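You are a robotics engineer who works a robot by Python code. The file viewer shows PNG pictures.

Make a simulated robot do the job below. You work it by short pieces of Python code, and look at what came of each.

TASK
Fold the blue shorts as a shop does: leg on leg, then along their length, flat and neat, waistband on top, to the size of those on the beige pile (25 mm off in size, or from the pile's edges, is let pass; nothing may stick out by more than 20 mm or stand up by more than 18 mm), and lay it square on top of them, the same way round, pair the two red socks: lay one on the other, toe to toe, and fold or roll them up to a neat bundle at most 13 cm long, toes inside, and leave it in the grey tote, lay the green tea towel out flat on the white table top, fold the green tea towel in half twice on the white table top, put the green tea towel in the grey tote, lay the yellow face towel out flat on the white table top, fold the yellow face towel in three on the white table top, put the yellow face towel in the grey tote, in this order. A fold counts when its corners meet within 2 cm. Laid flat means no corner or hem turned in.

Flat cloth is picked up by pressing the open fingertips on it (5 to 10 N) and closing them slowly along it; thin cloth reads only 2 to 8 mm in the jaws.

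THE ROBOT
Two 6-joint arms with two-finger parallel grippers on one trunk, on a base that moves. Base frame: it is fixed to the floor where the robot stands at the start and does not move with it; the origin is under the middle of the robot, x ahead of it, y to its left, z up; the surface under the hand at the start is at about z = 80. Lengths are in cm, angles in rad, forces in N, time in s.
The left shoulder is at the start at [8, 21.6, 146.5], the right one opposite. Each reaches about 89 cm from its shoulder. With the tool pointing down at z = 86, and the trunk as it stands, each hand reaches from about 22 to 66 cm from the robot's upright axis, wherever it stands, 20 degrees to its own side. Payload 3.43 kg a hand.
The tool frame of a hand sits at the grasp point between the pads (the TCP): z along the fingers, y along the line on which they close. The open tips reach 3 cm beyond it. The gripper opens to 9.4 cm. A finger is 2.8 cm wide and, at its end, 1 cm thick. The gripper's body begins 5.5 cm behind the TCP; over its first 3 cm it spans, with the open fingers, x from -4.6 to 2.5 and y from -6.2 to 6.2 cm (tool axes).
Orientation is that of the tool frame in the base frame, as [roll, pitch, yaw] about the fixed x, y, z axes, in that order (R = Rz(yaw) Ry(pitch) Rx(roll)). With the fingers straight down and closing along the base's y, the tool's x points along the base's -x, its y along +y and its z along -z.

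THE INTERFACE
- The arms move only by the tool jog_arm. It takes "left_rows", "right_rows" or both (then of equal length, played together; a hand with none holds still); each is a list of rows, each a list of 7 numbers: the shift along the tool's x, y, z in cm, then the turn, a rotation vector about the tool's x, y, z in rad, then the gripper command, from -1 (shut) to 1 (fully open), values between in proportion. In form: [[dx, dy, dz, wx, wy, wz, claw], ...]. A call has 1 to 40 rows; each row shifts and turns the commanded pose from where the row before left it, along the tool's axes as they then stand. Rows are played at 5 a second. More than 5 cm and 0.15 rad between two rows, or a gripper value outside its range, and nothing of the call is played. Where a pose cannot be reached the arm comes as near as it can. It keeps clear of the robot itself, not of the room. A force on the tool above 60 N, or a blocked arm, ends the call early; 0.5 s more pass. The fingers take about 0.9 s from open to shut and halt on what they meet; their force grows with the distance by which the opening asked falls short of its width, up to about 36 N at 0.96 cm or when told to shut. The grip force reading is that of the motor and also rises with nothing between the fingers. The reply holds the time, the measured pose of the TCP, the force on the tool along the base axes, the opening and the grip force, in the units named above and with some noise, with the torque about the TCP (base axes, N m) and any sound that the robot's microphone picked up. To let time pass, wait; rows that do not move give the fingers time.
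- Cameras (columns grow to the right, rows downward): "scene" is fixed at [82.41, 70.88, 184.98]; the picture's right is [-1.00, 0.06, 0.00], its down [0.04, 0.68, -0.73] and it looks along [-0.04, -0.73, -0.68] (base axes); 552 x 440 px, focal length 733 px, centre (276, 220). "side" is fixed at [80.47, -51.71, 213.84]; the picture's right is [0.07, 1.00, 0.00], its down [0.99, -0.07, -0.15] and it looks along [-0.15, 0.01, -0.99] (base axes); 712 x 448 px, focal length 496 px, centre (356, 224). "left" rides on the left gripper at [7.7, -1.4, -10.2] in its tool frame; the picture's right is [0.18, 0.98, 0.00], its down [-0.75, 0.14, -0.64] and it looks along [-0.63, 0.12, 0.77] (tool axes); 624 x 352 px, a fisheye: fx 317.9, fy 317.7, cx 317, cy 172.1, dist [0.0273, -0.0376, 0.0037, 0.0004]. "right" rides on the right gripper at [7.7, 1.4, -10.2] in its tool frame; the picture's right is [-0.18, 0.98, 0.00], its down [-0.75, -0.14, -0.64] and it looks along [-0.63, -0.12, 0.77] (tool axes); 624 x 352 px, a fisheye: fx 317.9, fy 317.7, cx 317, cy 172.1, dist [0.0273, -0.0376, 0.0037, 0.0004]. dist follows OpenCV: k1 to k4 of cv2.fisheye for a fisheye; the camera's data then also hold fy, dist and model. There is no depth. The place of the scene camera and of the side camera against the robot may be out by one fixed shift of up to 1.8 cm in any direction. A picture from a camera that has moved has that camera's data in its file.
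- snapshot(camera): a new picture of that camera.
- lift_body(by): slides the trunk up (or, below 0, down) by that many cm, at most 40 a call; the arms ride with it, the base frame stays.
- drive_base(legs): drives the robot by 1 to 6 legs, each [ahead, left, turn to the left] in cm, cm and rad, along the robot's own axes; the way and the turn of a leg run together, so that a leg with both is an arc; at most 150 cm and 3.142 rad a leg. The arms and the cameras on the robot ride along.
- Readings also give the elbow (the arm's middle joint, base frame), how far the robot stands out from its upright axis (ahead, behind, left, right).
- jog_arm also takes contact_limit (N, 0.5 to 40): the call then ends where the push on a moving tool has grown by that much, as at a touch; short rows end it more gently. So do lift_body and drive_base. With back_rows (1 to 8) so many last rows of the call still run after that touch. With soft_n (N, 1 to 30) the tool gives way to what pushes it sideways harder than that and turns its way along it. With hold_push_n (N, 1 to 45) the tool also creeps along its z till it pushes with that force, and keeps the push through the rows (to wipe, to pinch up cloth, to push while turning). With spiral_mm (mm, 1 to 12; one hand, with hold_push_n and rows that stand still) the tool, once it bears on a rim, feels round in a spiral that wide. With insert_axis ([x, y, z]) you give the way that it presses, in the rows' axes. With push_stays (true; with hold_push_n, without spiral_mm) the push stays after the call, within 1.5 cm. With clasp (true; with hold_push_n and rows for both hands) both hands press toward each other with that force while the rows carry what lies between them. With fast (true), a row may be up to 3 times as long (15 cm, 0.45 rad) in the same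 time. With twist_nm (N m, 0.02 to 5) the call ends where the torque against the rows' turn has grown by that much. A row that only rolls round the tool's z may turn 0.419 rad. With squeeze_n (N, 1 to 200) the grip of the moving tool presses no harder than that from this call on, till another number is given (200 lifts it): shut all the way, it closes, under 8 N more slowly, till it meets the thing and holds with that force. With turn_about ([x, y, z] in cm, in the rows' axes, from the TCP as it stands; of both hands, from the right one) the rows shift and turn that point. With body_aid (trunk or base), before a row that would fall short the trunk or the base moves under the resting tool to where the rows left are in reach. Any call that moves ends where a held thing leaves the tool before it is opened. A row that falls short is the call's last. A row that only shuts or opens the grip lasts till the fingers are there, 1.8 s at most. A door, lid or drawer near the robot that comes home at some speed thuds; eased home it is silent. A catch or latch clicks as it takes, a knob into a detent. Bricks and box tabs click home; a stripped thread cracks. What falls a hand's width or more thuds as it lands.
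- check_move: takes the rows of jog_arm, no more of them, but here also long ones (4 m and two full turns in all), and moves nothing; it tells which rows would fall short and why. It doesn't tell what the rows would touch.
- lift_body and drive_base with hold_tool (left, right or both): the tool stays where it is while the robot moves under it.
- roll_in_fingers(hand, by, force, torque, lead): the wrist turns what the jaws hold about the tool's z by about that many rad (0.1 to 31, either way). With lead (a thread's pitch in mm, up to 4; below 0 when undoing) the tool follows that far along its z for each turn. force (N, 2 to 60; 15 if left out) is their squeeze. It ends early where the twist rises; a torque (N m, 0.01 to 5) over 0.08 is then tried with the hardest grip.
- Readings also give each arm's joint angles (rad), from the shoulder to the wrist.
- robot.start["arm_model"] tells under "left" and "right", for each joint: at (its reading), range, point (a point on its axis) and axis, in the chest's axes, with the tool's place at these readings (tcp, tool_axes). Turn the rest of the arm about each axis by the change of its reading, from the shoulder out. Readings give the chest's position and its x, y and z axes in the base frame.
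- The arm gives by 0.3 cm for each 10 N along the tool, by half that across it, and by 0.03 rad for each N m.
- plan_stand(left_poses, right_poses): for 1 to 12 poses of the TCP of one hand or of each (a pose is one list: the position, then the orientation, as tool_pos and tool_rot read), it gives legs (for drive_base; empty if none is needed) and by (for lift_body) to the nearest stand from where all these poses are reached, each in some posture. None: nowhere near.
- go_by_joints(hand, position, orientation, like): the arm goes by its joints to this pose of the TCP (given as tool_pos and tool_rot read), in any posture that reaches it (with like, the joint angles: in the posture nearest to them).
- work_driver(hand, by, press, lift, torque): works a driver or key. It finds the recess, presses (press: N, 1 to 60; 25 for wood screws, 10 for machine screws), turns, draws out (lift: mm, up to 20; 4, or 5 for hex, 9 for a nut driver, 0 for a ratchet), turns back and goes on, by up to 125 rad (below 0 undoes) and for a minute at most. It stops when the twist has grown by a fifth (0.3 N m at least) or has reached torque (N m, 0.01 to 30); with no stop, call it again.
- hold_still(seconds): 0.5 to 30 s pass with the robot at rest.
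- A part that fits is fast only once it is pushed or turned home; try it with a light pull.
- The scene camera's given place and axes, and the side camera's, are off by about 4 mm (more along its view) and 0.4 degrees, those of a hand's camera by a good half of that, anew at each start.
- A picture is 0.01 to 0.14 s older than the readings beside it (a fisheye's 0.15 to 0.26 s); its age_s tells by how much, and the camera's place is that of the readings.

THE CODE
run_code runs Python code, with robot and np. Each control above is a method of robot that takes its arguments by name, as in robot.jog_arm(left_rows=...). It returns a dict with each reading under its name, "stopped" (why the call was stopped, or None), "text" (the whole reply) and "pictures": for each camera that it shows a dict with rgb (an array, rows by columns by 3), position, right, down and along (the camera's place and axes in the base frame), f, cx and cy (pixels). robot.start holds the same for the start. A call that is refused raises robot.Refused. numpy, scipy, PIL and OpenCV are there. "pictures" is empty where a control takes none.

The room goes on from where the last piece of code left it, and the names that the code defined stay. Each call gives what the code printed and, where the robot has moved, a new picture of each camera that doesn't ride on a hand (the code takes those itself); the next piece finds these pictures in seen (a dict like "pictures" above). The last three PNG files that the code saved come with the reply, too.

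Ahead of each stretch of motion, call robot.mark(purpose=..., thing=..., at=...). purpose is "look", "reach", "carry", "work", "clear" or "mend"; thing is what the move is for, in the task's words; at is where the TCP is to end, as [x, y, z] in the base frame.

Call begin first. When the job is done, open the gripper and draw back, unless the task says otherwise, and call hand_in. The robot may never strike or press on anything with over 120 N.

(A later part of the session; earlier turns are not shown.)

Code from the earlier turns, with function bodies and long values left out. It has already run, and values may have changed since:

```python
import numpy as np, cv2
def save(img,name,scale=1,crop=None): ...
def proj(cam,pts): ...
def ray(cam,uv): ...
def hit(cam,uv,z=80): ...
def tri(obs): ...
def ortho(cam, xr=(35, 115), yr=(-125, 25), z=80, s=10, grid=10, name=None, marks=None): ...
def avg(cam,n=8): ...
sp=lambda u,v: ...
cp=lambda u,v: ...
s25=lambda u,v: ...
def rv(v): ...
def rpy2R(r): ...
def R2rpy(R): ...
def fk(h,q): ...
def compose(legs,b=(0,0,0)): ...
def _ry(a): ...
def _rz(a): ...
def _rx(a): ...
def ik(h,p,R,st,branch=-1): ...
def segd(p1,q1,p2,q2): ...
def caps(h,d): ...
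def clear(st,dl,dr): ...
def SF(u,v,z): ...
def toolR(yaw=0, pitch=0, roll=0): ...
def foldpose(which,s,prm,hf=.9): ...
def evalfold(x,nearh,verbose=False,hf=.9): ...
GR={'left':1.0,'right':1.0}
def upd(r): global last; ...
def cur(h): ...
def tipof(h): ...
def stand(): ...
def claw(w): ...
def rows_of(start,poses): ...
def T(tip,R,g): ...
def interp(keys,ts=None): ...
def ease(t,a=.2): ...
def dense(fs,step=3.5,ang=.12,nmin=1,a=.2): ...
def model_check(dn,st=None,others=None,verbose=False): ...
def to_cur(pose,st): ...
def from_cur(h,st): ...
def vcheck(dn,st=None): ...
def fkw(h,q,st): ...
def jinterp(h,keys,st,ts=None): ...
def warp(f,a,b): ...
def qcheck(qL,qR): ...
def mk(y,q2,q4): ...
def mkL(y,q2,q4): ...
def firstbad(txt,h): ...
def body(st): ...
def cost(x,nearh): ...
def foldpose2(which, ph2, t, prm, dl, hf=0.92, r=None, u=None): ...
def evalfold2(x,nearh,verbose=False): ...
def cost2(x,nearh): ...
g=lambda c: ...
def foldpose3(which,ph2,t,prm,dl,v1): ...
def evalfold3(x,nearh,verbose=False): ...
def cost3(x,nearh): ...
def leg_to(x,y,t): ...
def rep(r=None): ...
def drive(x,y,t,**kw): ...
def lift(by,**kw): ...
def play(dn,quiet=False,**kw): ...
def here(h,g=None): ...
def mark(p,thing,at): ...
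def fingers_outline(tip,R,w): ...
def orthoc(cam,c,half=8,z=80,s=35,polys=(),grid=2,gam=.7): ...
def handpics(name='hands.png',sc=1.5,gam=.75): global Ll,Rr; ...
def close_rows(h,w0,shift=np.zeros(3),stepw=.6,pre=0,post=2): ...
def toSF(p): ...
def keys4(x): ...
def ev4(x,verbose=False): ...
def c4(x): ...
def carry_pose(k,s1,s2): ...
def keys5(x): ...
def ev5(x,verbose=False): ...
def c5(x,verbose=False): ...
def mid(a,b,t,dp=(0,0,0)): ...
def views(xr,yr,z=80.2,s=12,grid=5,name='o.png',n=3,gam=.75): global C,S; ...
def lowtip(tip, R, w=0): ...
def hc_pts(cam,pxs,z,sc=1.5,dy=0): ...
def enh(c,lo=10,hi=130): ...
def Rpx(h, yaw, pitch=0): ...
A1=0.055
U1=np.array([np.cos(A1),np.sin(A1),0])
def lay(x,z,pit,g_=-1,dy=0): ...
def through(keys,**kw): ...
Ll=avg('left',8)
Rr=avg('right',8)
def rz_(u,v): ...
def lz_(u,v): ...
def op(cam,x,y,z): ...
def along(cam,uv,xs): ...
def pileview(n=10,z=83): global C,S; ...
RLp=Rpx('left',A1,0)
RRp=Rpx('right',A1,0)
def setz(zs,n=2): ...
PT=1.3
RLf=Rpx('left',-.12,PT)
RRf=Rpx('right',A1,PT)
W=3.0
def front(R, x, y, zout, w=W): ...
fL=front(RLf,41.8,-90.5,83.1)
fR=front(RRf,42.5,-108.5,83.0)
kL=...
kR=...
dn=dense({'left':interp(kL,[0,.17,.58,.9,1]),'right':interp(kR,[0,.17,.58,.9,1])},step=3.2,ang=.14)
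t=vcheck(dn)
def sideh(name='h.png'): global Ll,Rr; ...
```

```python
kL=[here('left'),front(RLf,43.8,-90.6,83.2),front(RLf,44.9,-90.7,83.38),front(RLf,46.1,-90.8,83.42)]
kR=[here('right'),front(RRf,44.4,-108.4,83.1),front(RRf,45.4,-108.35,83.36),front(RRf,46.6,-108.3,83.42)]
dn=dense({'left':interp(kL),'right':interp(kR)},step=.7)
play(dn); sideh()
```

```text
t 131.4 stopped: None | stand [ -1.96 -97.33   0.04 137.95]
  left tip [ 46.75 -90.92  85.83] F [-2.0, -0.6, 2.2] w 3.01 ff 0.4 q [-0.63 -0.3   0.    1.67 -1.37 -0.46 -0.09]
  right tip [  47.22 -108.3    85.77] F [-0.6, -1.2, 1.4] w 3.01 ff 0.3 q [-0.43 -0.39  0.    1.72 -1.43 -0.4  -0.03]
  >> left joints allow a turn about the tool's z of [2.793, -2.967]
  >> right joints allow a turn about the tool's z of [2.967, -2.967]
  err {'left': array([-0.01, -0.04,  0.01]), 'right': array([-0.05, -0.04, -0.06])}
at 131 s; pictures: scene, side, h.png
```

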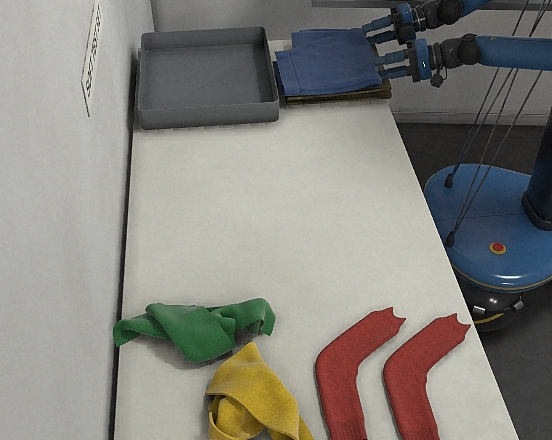

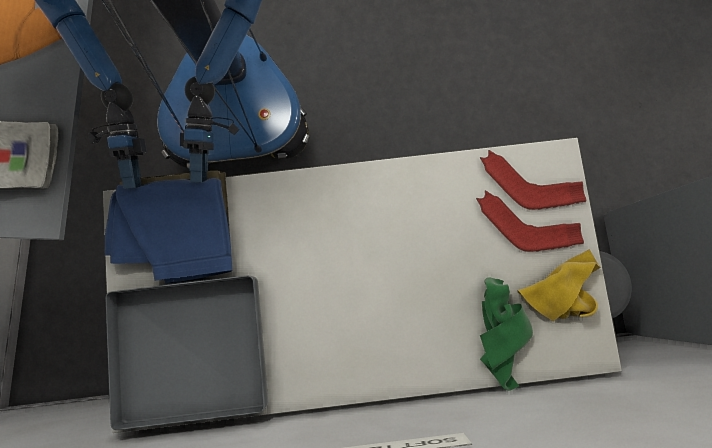

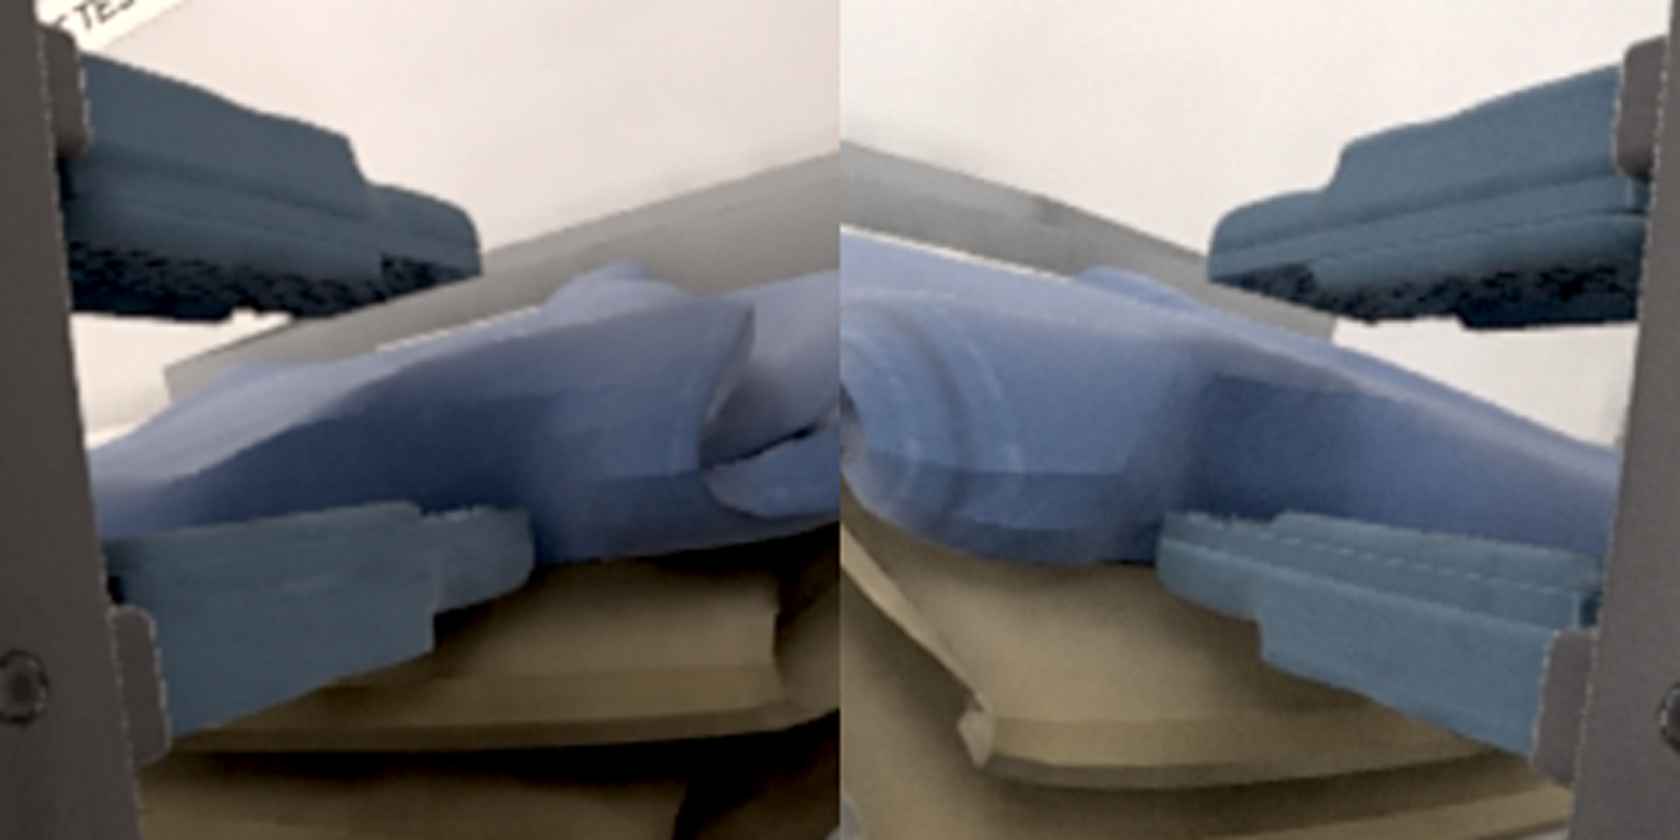

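```python
def padpose(R,edge,w):  # lower pad's tip edge at 'edge'
    n=R[:,1] if R[2,1]>0 else -R[:,1]
    return T(np.asarray(edge,float)+n*(w/2),R,claw(w) if w>1.0 else -1.)
eL=np.array([46.3,-90.85,84.05]); eR=np.array([46.8,-108.3,84.05]); YW={'left':-.12,'right':A1}; E={'left':eL,'right':eR}
ks={h:[here(h),padpose(Rpx(h,YW[h],.95),E[h]+[0,0,.22],3.8),padpose(Rpx(h,YW[h],.6),E[h],4.2)] for h in E}
dn=dense({h:interp(ks[h]) for h in E},step=1.5,ang=.13)
for h in E:
    R=Rpx(h,YW[h],.6)
    dn[h]+=[(padpose(R,E[h],wp)[0],R,claw(w) if w>0 else -1.) for w,wp in ((3.4,4.2),(2.6,3.5),(1.8,2.7),(0,1.9),(0,1.2),(0,1.0),(0,1.0))]
print(model_check(dn)); t=vcheck(dn); print(t)
if 'short' not in t: play(dn); sideh(); pileview(4)
```

```text
((np.float64(0.35), 'left', 0, array([-0.62, -0.3 ,  0.  ,  1.7 , -1.2 , -0.47, -0.25]), np.float64(-17.8)), (np.float64(9.0), 'Lgb-Rgb', 6))
every row is in reach
t 134.9 stopped: None | stand [ -1.98 -97.32   0.04 137.95]
  left tip [ 46.88 -90.98  84.6 ] F [2.9, -0.2, 5.7] w 0.73 ff 21.2 q [-0.5  -0.11  0.    1.87 -0.2  -1.18 -1.21]
  right tip [  47.25 -108.22   84.46] F [1.0, -0.7, 3.6] w 0.92 ff 36.1 q [-0.29 -0.19  0.    1.95 -0.16 -1.18 -1.28]
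  >> left joints allow a turn about the tool's z of [1.745, -4.189]
  >> right joints allow a turn about the tool's z of [4.189, -1.745]
  err {'left': array([ 0.14, -0.06,  0.24]), 'right': array([0.03, 0.03, 0.12])}
at 135 s; pictures: scene, side, h.png, o.png
```

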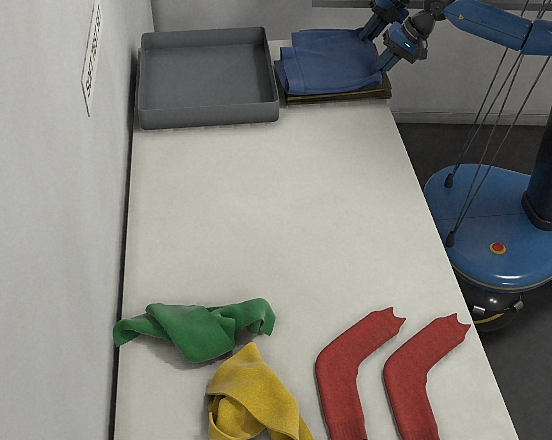

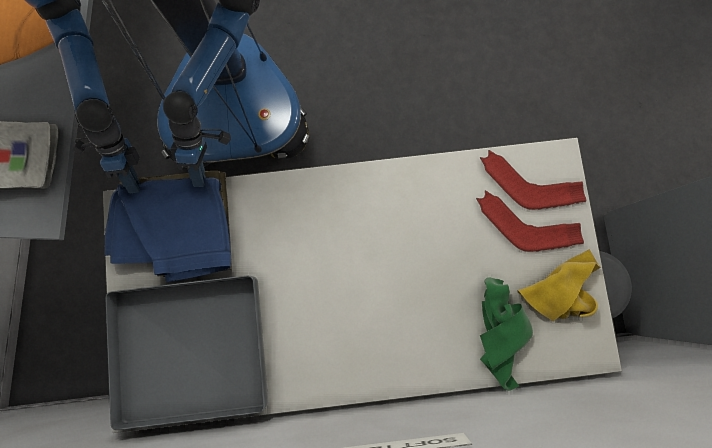

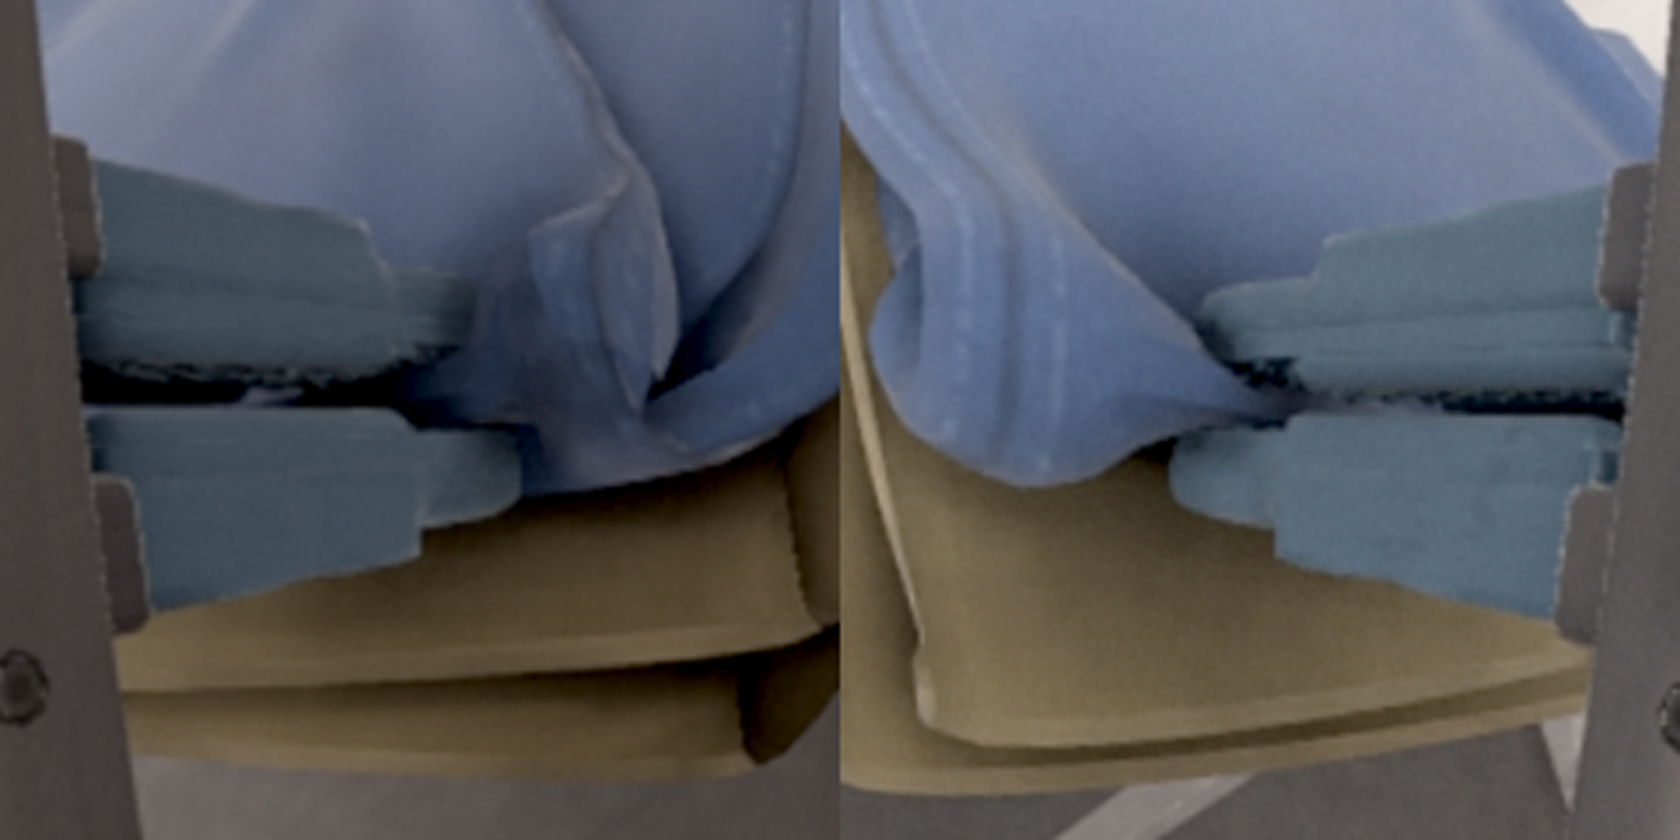

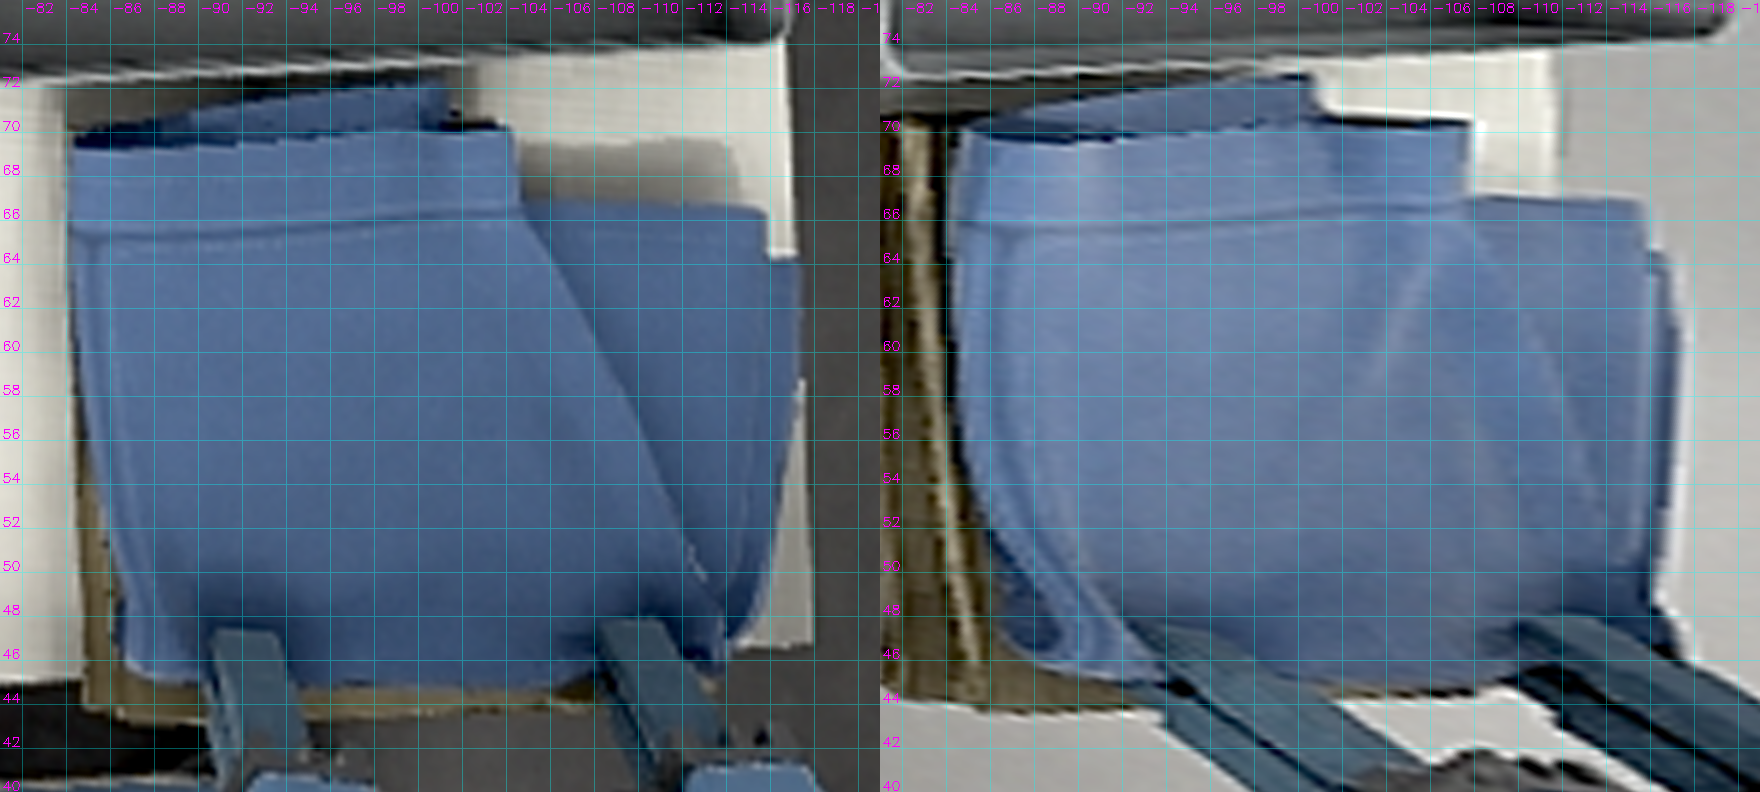

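```python
ks={}
for h in E:
    t0=tipof(h); ks[h]=[here(h),T(t0+[0,0,.8],Rpx(h,YW[h],.68),-1),T(np.array([t0[0]-1.0,t0[1]+.25,85.2]),Rpx(h,YW[h],1.2),-1)]
dn=dense({h:interp(ks[h]) for h in E},step=.8,ang=.1); print(model_check(dn))
play(dn); sideh(); pileview(4)
```

```text
((np.float64(0.34), 'left', 7, array([-0.63, -0.32,  0.  ,  1.73, -1.08, -0.5 , -0.37]), np.float64(-18.5)), (np.float64(9.3), 'Lgb-Rgb', 0))
t 137.9 stopped: None | stand [ -1.95 -97.34   0.04 137.95]
  left tip [ 45.76 -90.66  84.98] F [0.1, -0.7, 2.2] w 0.59 ff 16.0 q [-0.63 -0.32  0.    1.74 -1.05 -0.51 -0.4 ]
  right tip [  46.29 -108.02   85.17] F [1.1, -1.3, 2.8] w 0.88 ff 35.6 q [-0.45 -0.4   0.    1.79 -1.09 -0.47 -0.36]
  >> left joints allow a turn about the tool's z of [2.618, -3.316]
  >> right joints allow a turn about the tool's z of [3.316, -2.618]
  err {'left': array([-0.11,  0.06, -0.19]), 'right': array([ 0.05, -0.03, -0.02])}
at 138 s; pictures: scene, side, h.png, o.png
```

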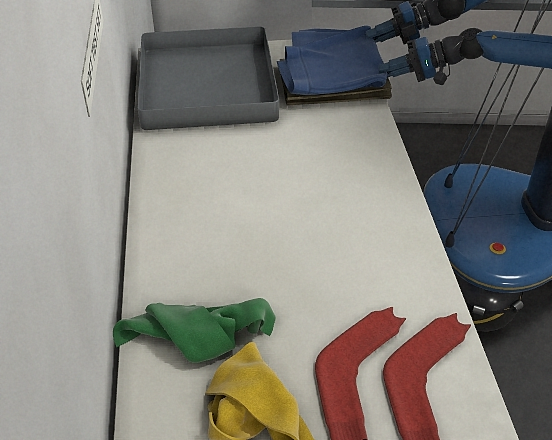

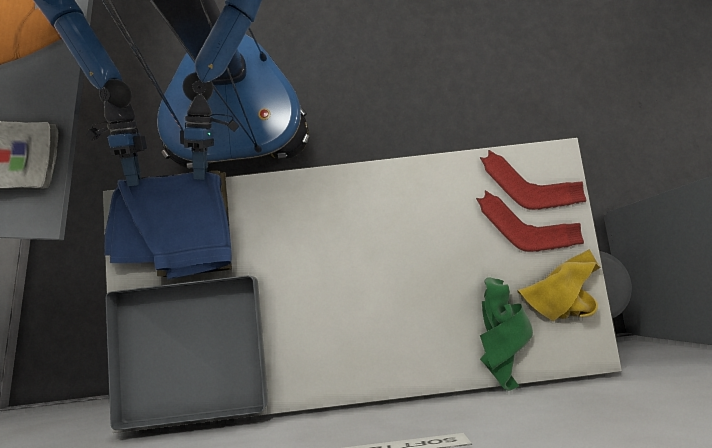

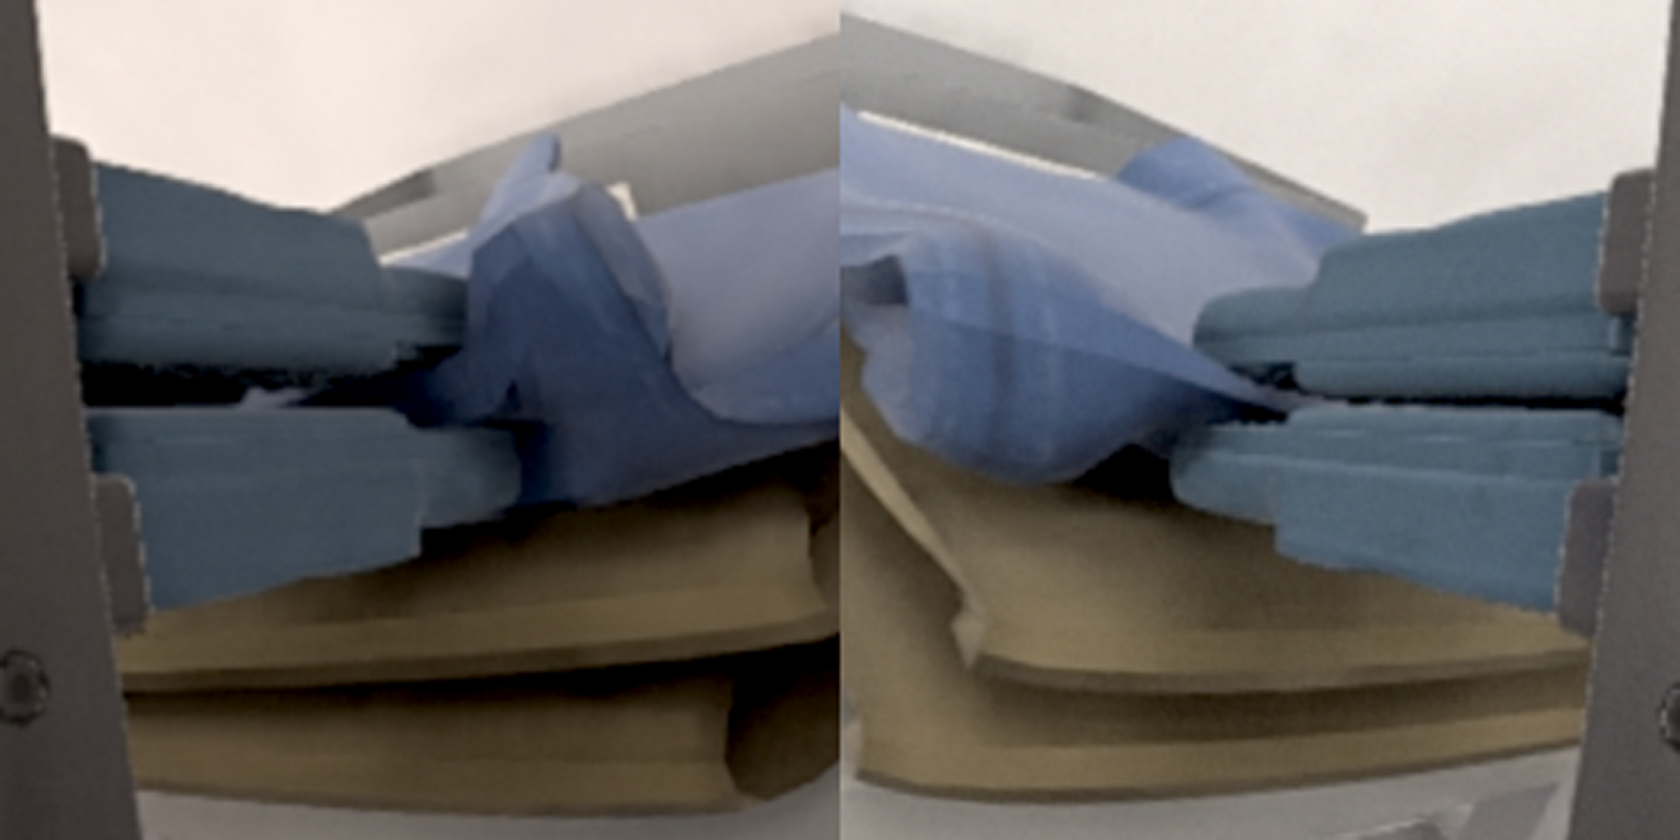

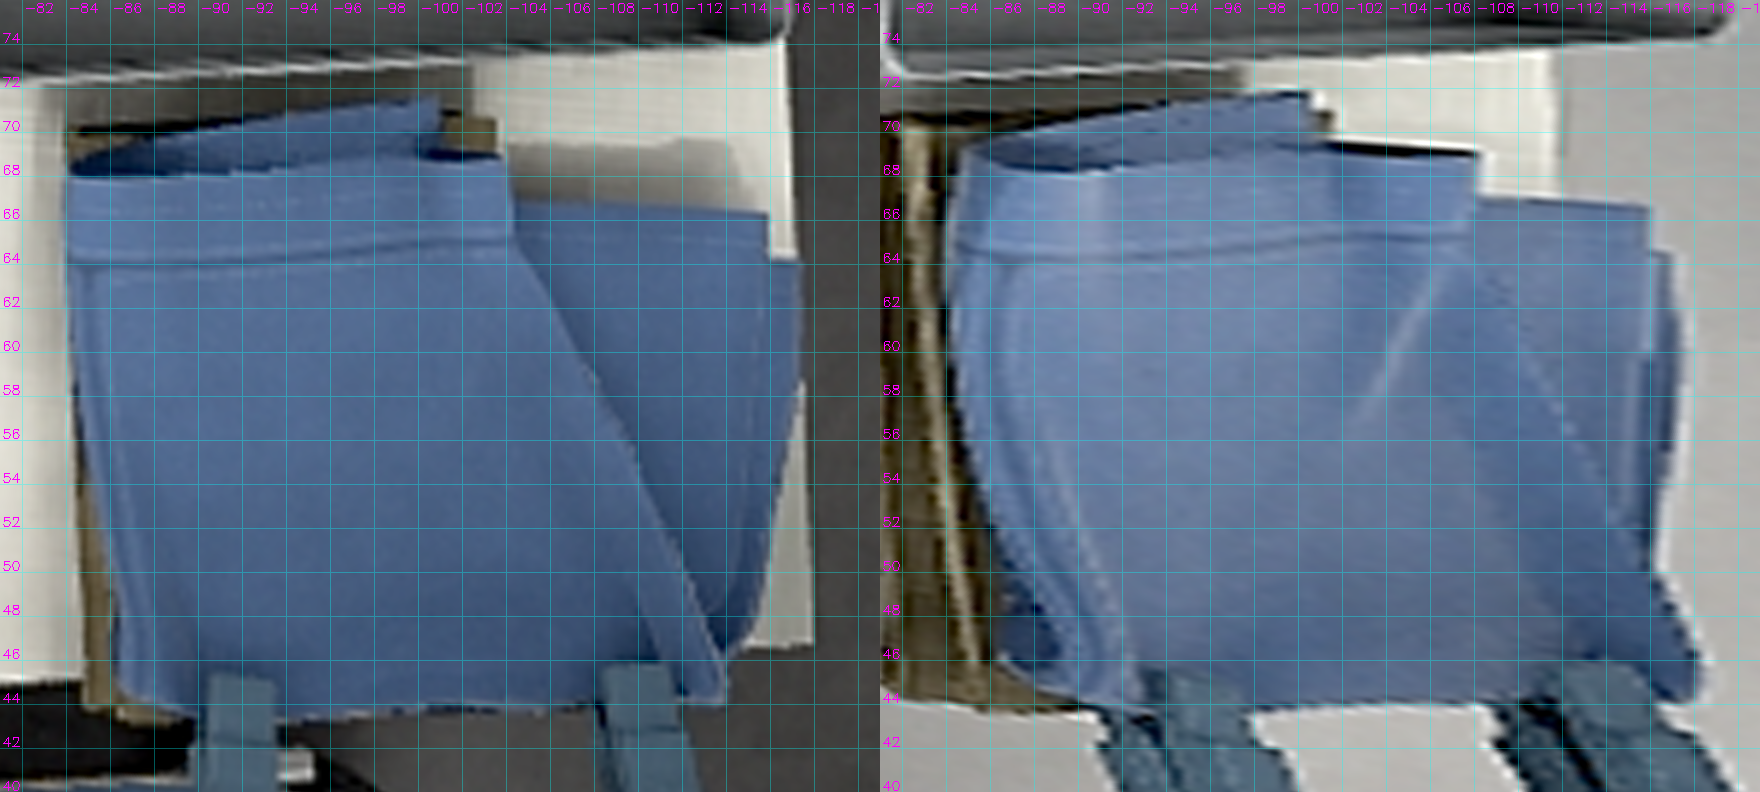

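```python
d2={}
for h in E:
    t0=tipof(h); R=cur(h)[1]
    d2[h]=[T(t0+[dx,0,dz],R,claw(w)) for dx,dz,w in ((0,.15,1.9),(0,.4,2.5),(0,.45,2.5),(0,.45,2.5),(-.7,.45,2.5),(-1.7,.5,2.5),(-2.8,.7,2.5))]
mark('clear','blue shorts',d2['left'][-1][0]); play(d2,quiet=True)
kL=[here('left'),T([42.2,-90.3,88.5],Rpx('left',-.1,1.05),claw(3.5)),T([49,-89.5,91],Rpx('left',0,.45),claw(6)),T([59.5,-88.7,88.3],RLp,claw(7.5)),T([61,-88.5,84.3],RLp,claw(7.5))]
kR=[here('right'),T([42.7,-108,88.5],Rpx('right',A1,1.05),claw(3.5)),T([49.5,-106,91],Rpx('right',A1,.45),claw(6)),T([60,-101.8,88.3],RRp,claw(7.5)),T([61.3,-101.3,84.25],RRp,claw(7.5))]
ts=[0,.13,.45,.82,1]
dn=dense({'left':interp(kL,ts),'right':interp(kR,ts)},step=3,ang=.13); print(len(dn['left']),model_check(dn)); t=vcheck(dn); print(t)
if 'short' not in t:
    mark('mend','blue shorts',kR[-1][0]); play(dn)
    play({h:[(cur(h)[0]+U1*d+[0,0,z-tipof(h)[2]],cur(h)[1],GR[h]) for d in (0,.3,.8,1.3,1.8,2.2,2.4)] for h,z in (('left',84.28),('right',84.23))})
    pileview(6); handpics()
```

```text
19 ((np.float64(0.26), 'left', 1, array([-0.71, -0.4 ,  0.  ,  1.87, -0.97, -0.62, -0.45]), np.float64(-21.8)), (np.float64(3.8), 'Lwr-Rfa', 17))
every row is in reach
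t 144.4 stopped: None | stand [ -2.01 -97.32   0.04 137.95]
  left tip [ 60.96 -88.53  84.44] F [1.4, -0.8, -0.8] w 7.41 ff 0.2 q [-0.27  0.68  0.    0.88  0.   -1.55 -1.29]
  right tip [  61.25 -101.22   84.33] F [-1.4, 0.1, 2.6] w 7.39 ff 0.1 q [-0.26  0.66  0.    0.9  -0.   -1.57 -1.32]
  >> left joints allow a turn about the tool's z of [1.571, -4.189]
  >> right joints allow a turn about the tool's z of [4.189, -1.571]
  err {'left': array([-0.05, -0.02,  0.14]), 'right': array([-0.05,  0.09,  0.08])}
t 146.7 stopped: None | stand [ -2.02 -97.32   0.04 137.95]
  left tip [ 63.34 -88.43  84.24] F [-0.9, 0.6, -0.2] w 7.41 ff 0.0 q [-0.26  0.8   0.    0.64  0.   -1.44 -1.3 ]
  right tip [  63.58 -101.15   84.22] F [-2.8, 0.4, 3.3] w 7.41 ff 0.9 q [-0.25  0.78  0.    0.68  0.   -1.46 -1.33]
  >> left joints allow a turn about the tool's z of [1.571, -4.189]
  >> right joints allow a turn about the tool's z of [4.189, -1.571]
  err {'left': array([-0.02, -0.03, -0.04]), 'right': array([-0.06, -0.06, -0.01])}
at 147 s; pictures: scene, side, o.png, hands.png
```

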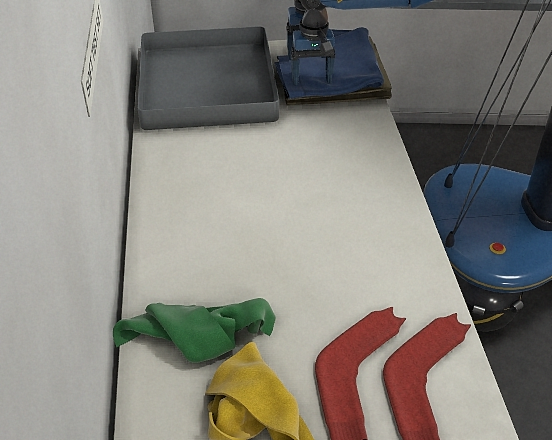

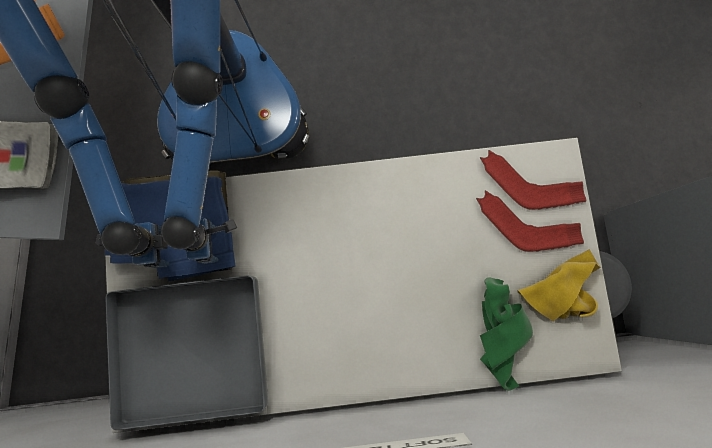

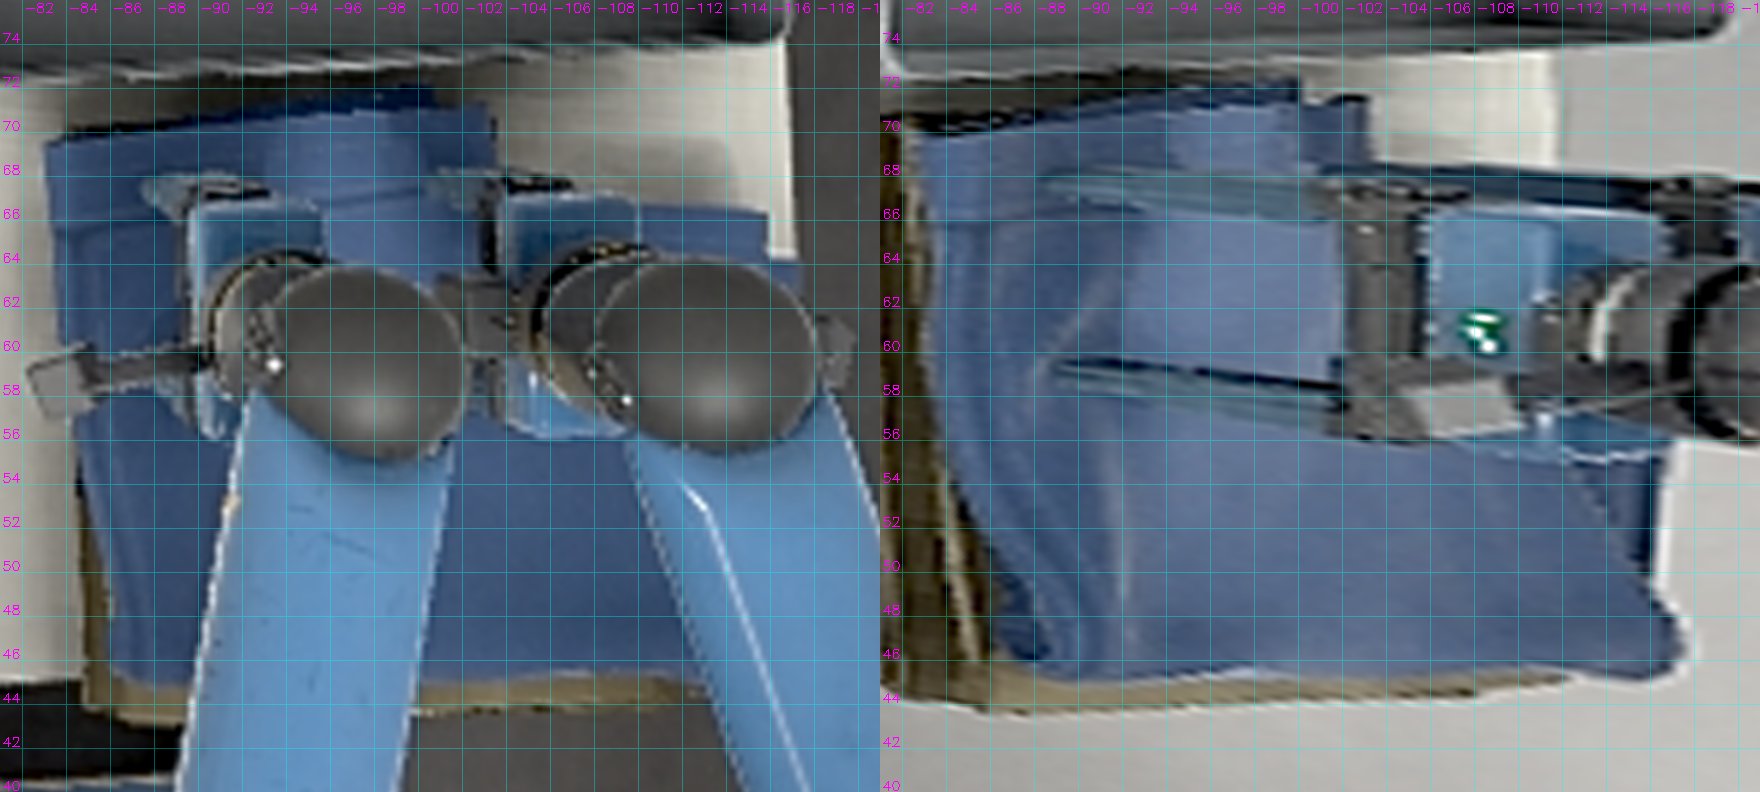

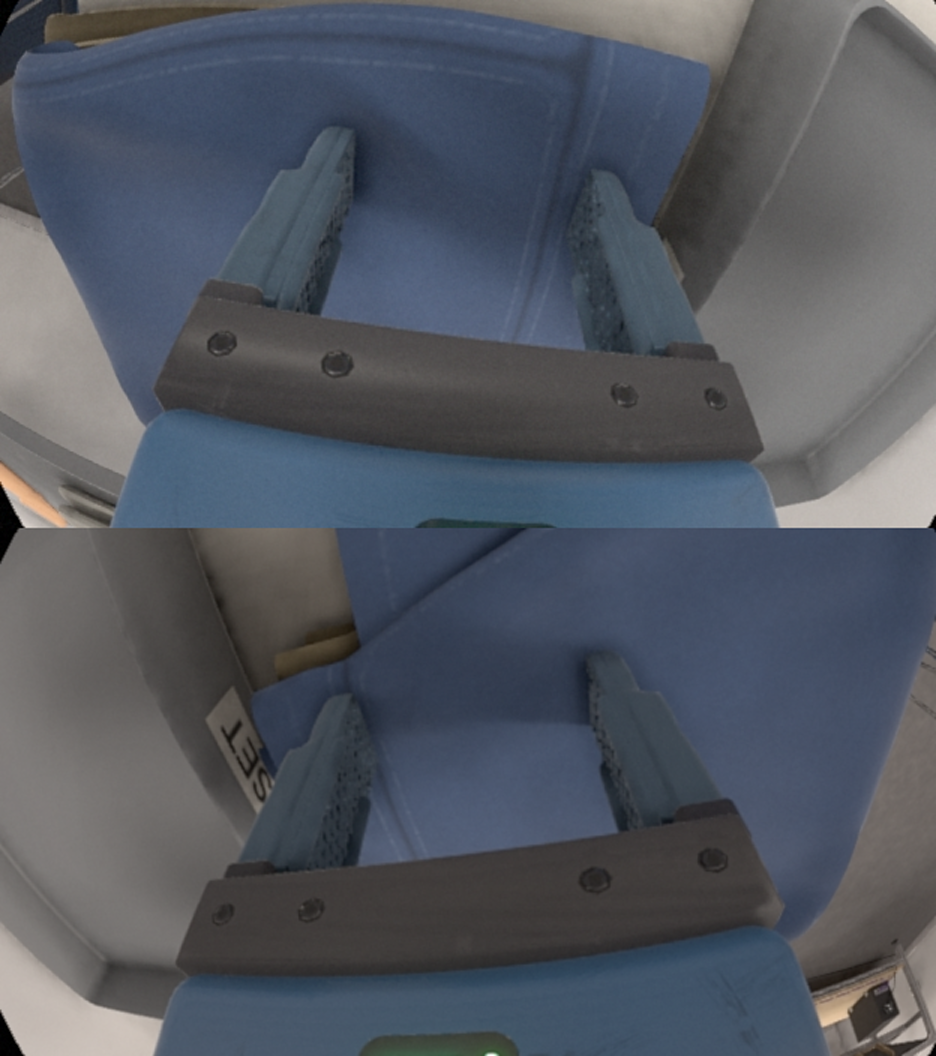

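```python
S=avg('side',8); C=avg('scene',8)
a=ortho(dict(S,rgb=enh(S,10,200)),(38,78),(-122,-76),83.5,18,5)
b=ortho(dict(C,rgb=enh(C,10,200)),(38,78),(-122,-76),83.5,18,5)
save(np.hstack([a,b]),'o.png')
handpics()
```

```text
at 147 s; pictures: o.png, hands.png
```

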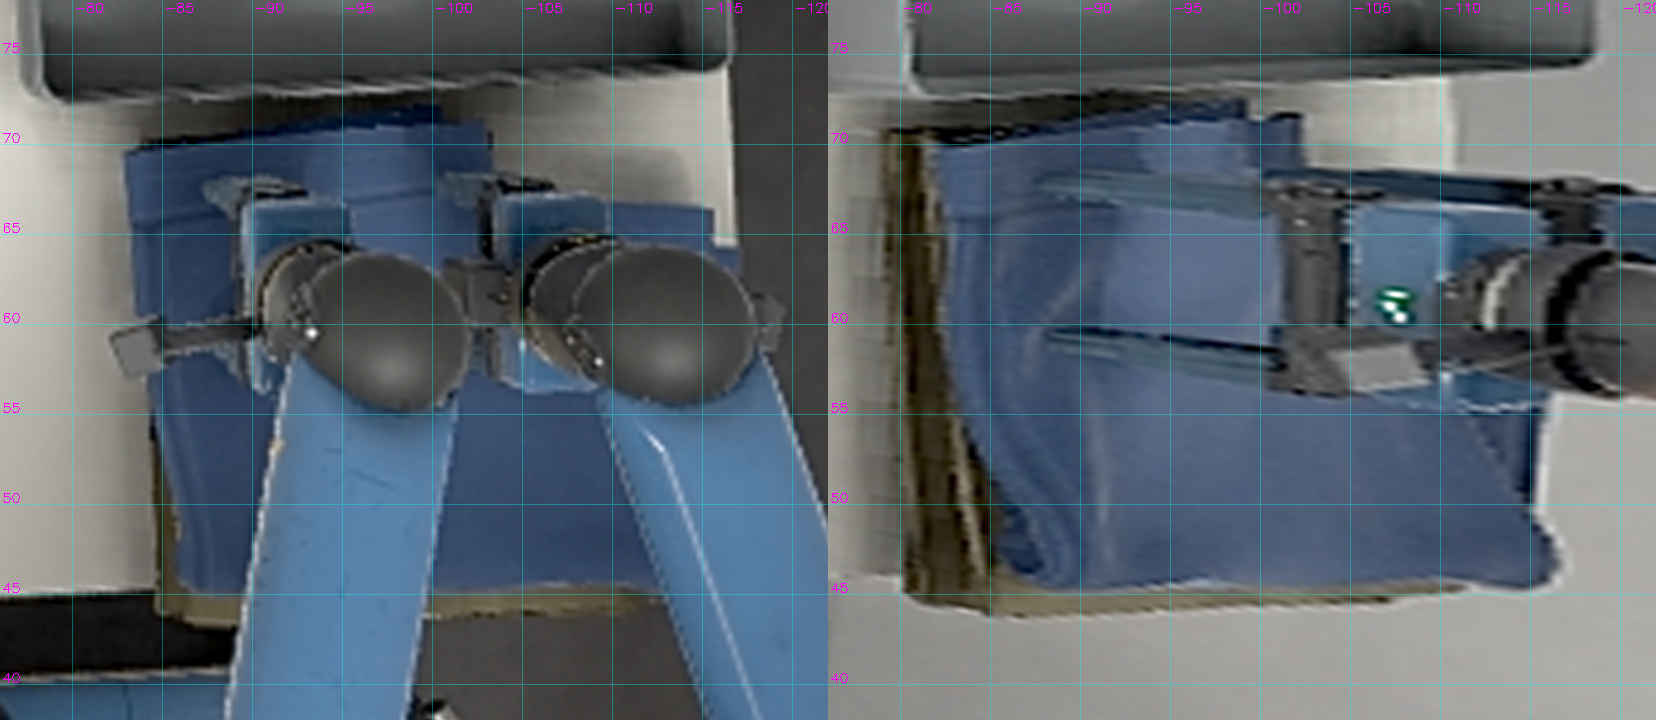

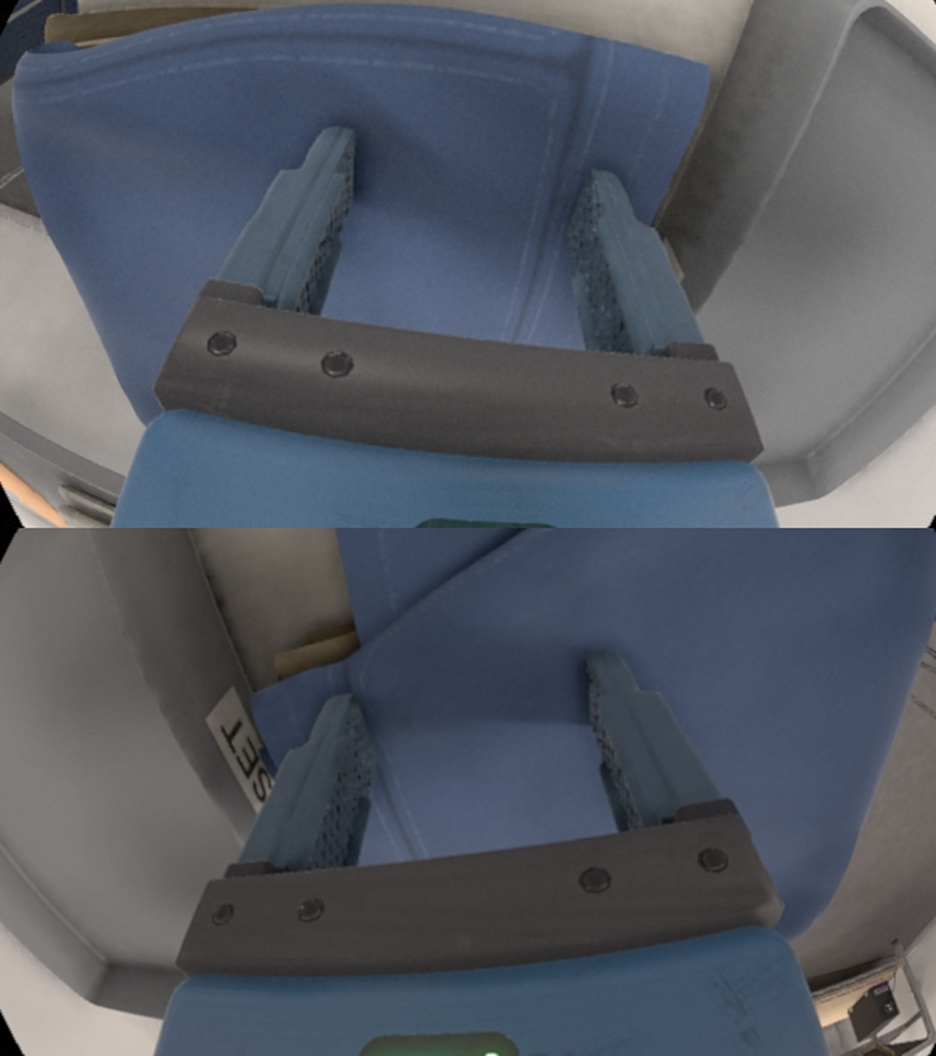

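```python
d=-1.35*np.array([-np.sin(.047),np.cos(.047),0])
mark('work','blue shorts',cur('left')[0]+d)
dn={h:[(cur(h)[0]+[0,0,-.08]+d*s,cur(h)[1],GR[h]) for s in (0,.2,.5,.8,1)] for h in ('left','right')}
r=play(dn)
S=avg('side',8); C=avg('scene',8)
a=ortho(dict(S,rgb=enh(S,10,200)),(38,78),(-122,-76),83.5,18,5)
b=ortho(dict(C,rgb=enh(C,10,200)),(38,78),(-122,-76),83.5,18,5)
save(np.hstack([a,b]),'o.png')
handpics()
```

```text
t 148.2 stopped: None | stand [ -2.   -97.26   0.04 137.95]
  left tip [ 63.46 -89.65  84.18] F [0.7, 1.5, 0.3] w 7.41 ff 0.2 q [-0.28  0.83  0.    0.58  0.   -1.41 -1.28]
  right tip [  63.71 -102.31   84.18] F [-1.3, 3.3, 3.0] w 7.39 ff 0.0 q [-0.23  0.77  0.    0.71  0.   -1.48 -1.35]
  >> left joints allow a turn about the tool's z of [1.745, -4.189]
  >> right joints allow a turn about the tool's z of [4.363, -1.571]
  err {'left': array([0.07, 0.12, 0.02]), 'right': array([0.06, 0.18, 0.04])}
at 148 s; pictures: scene, side, o.png, hands.png
```

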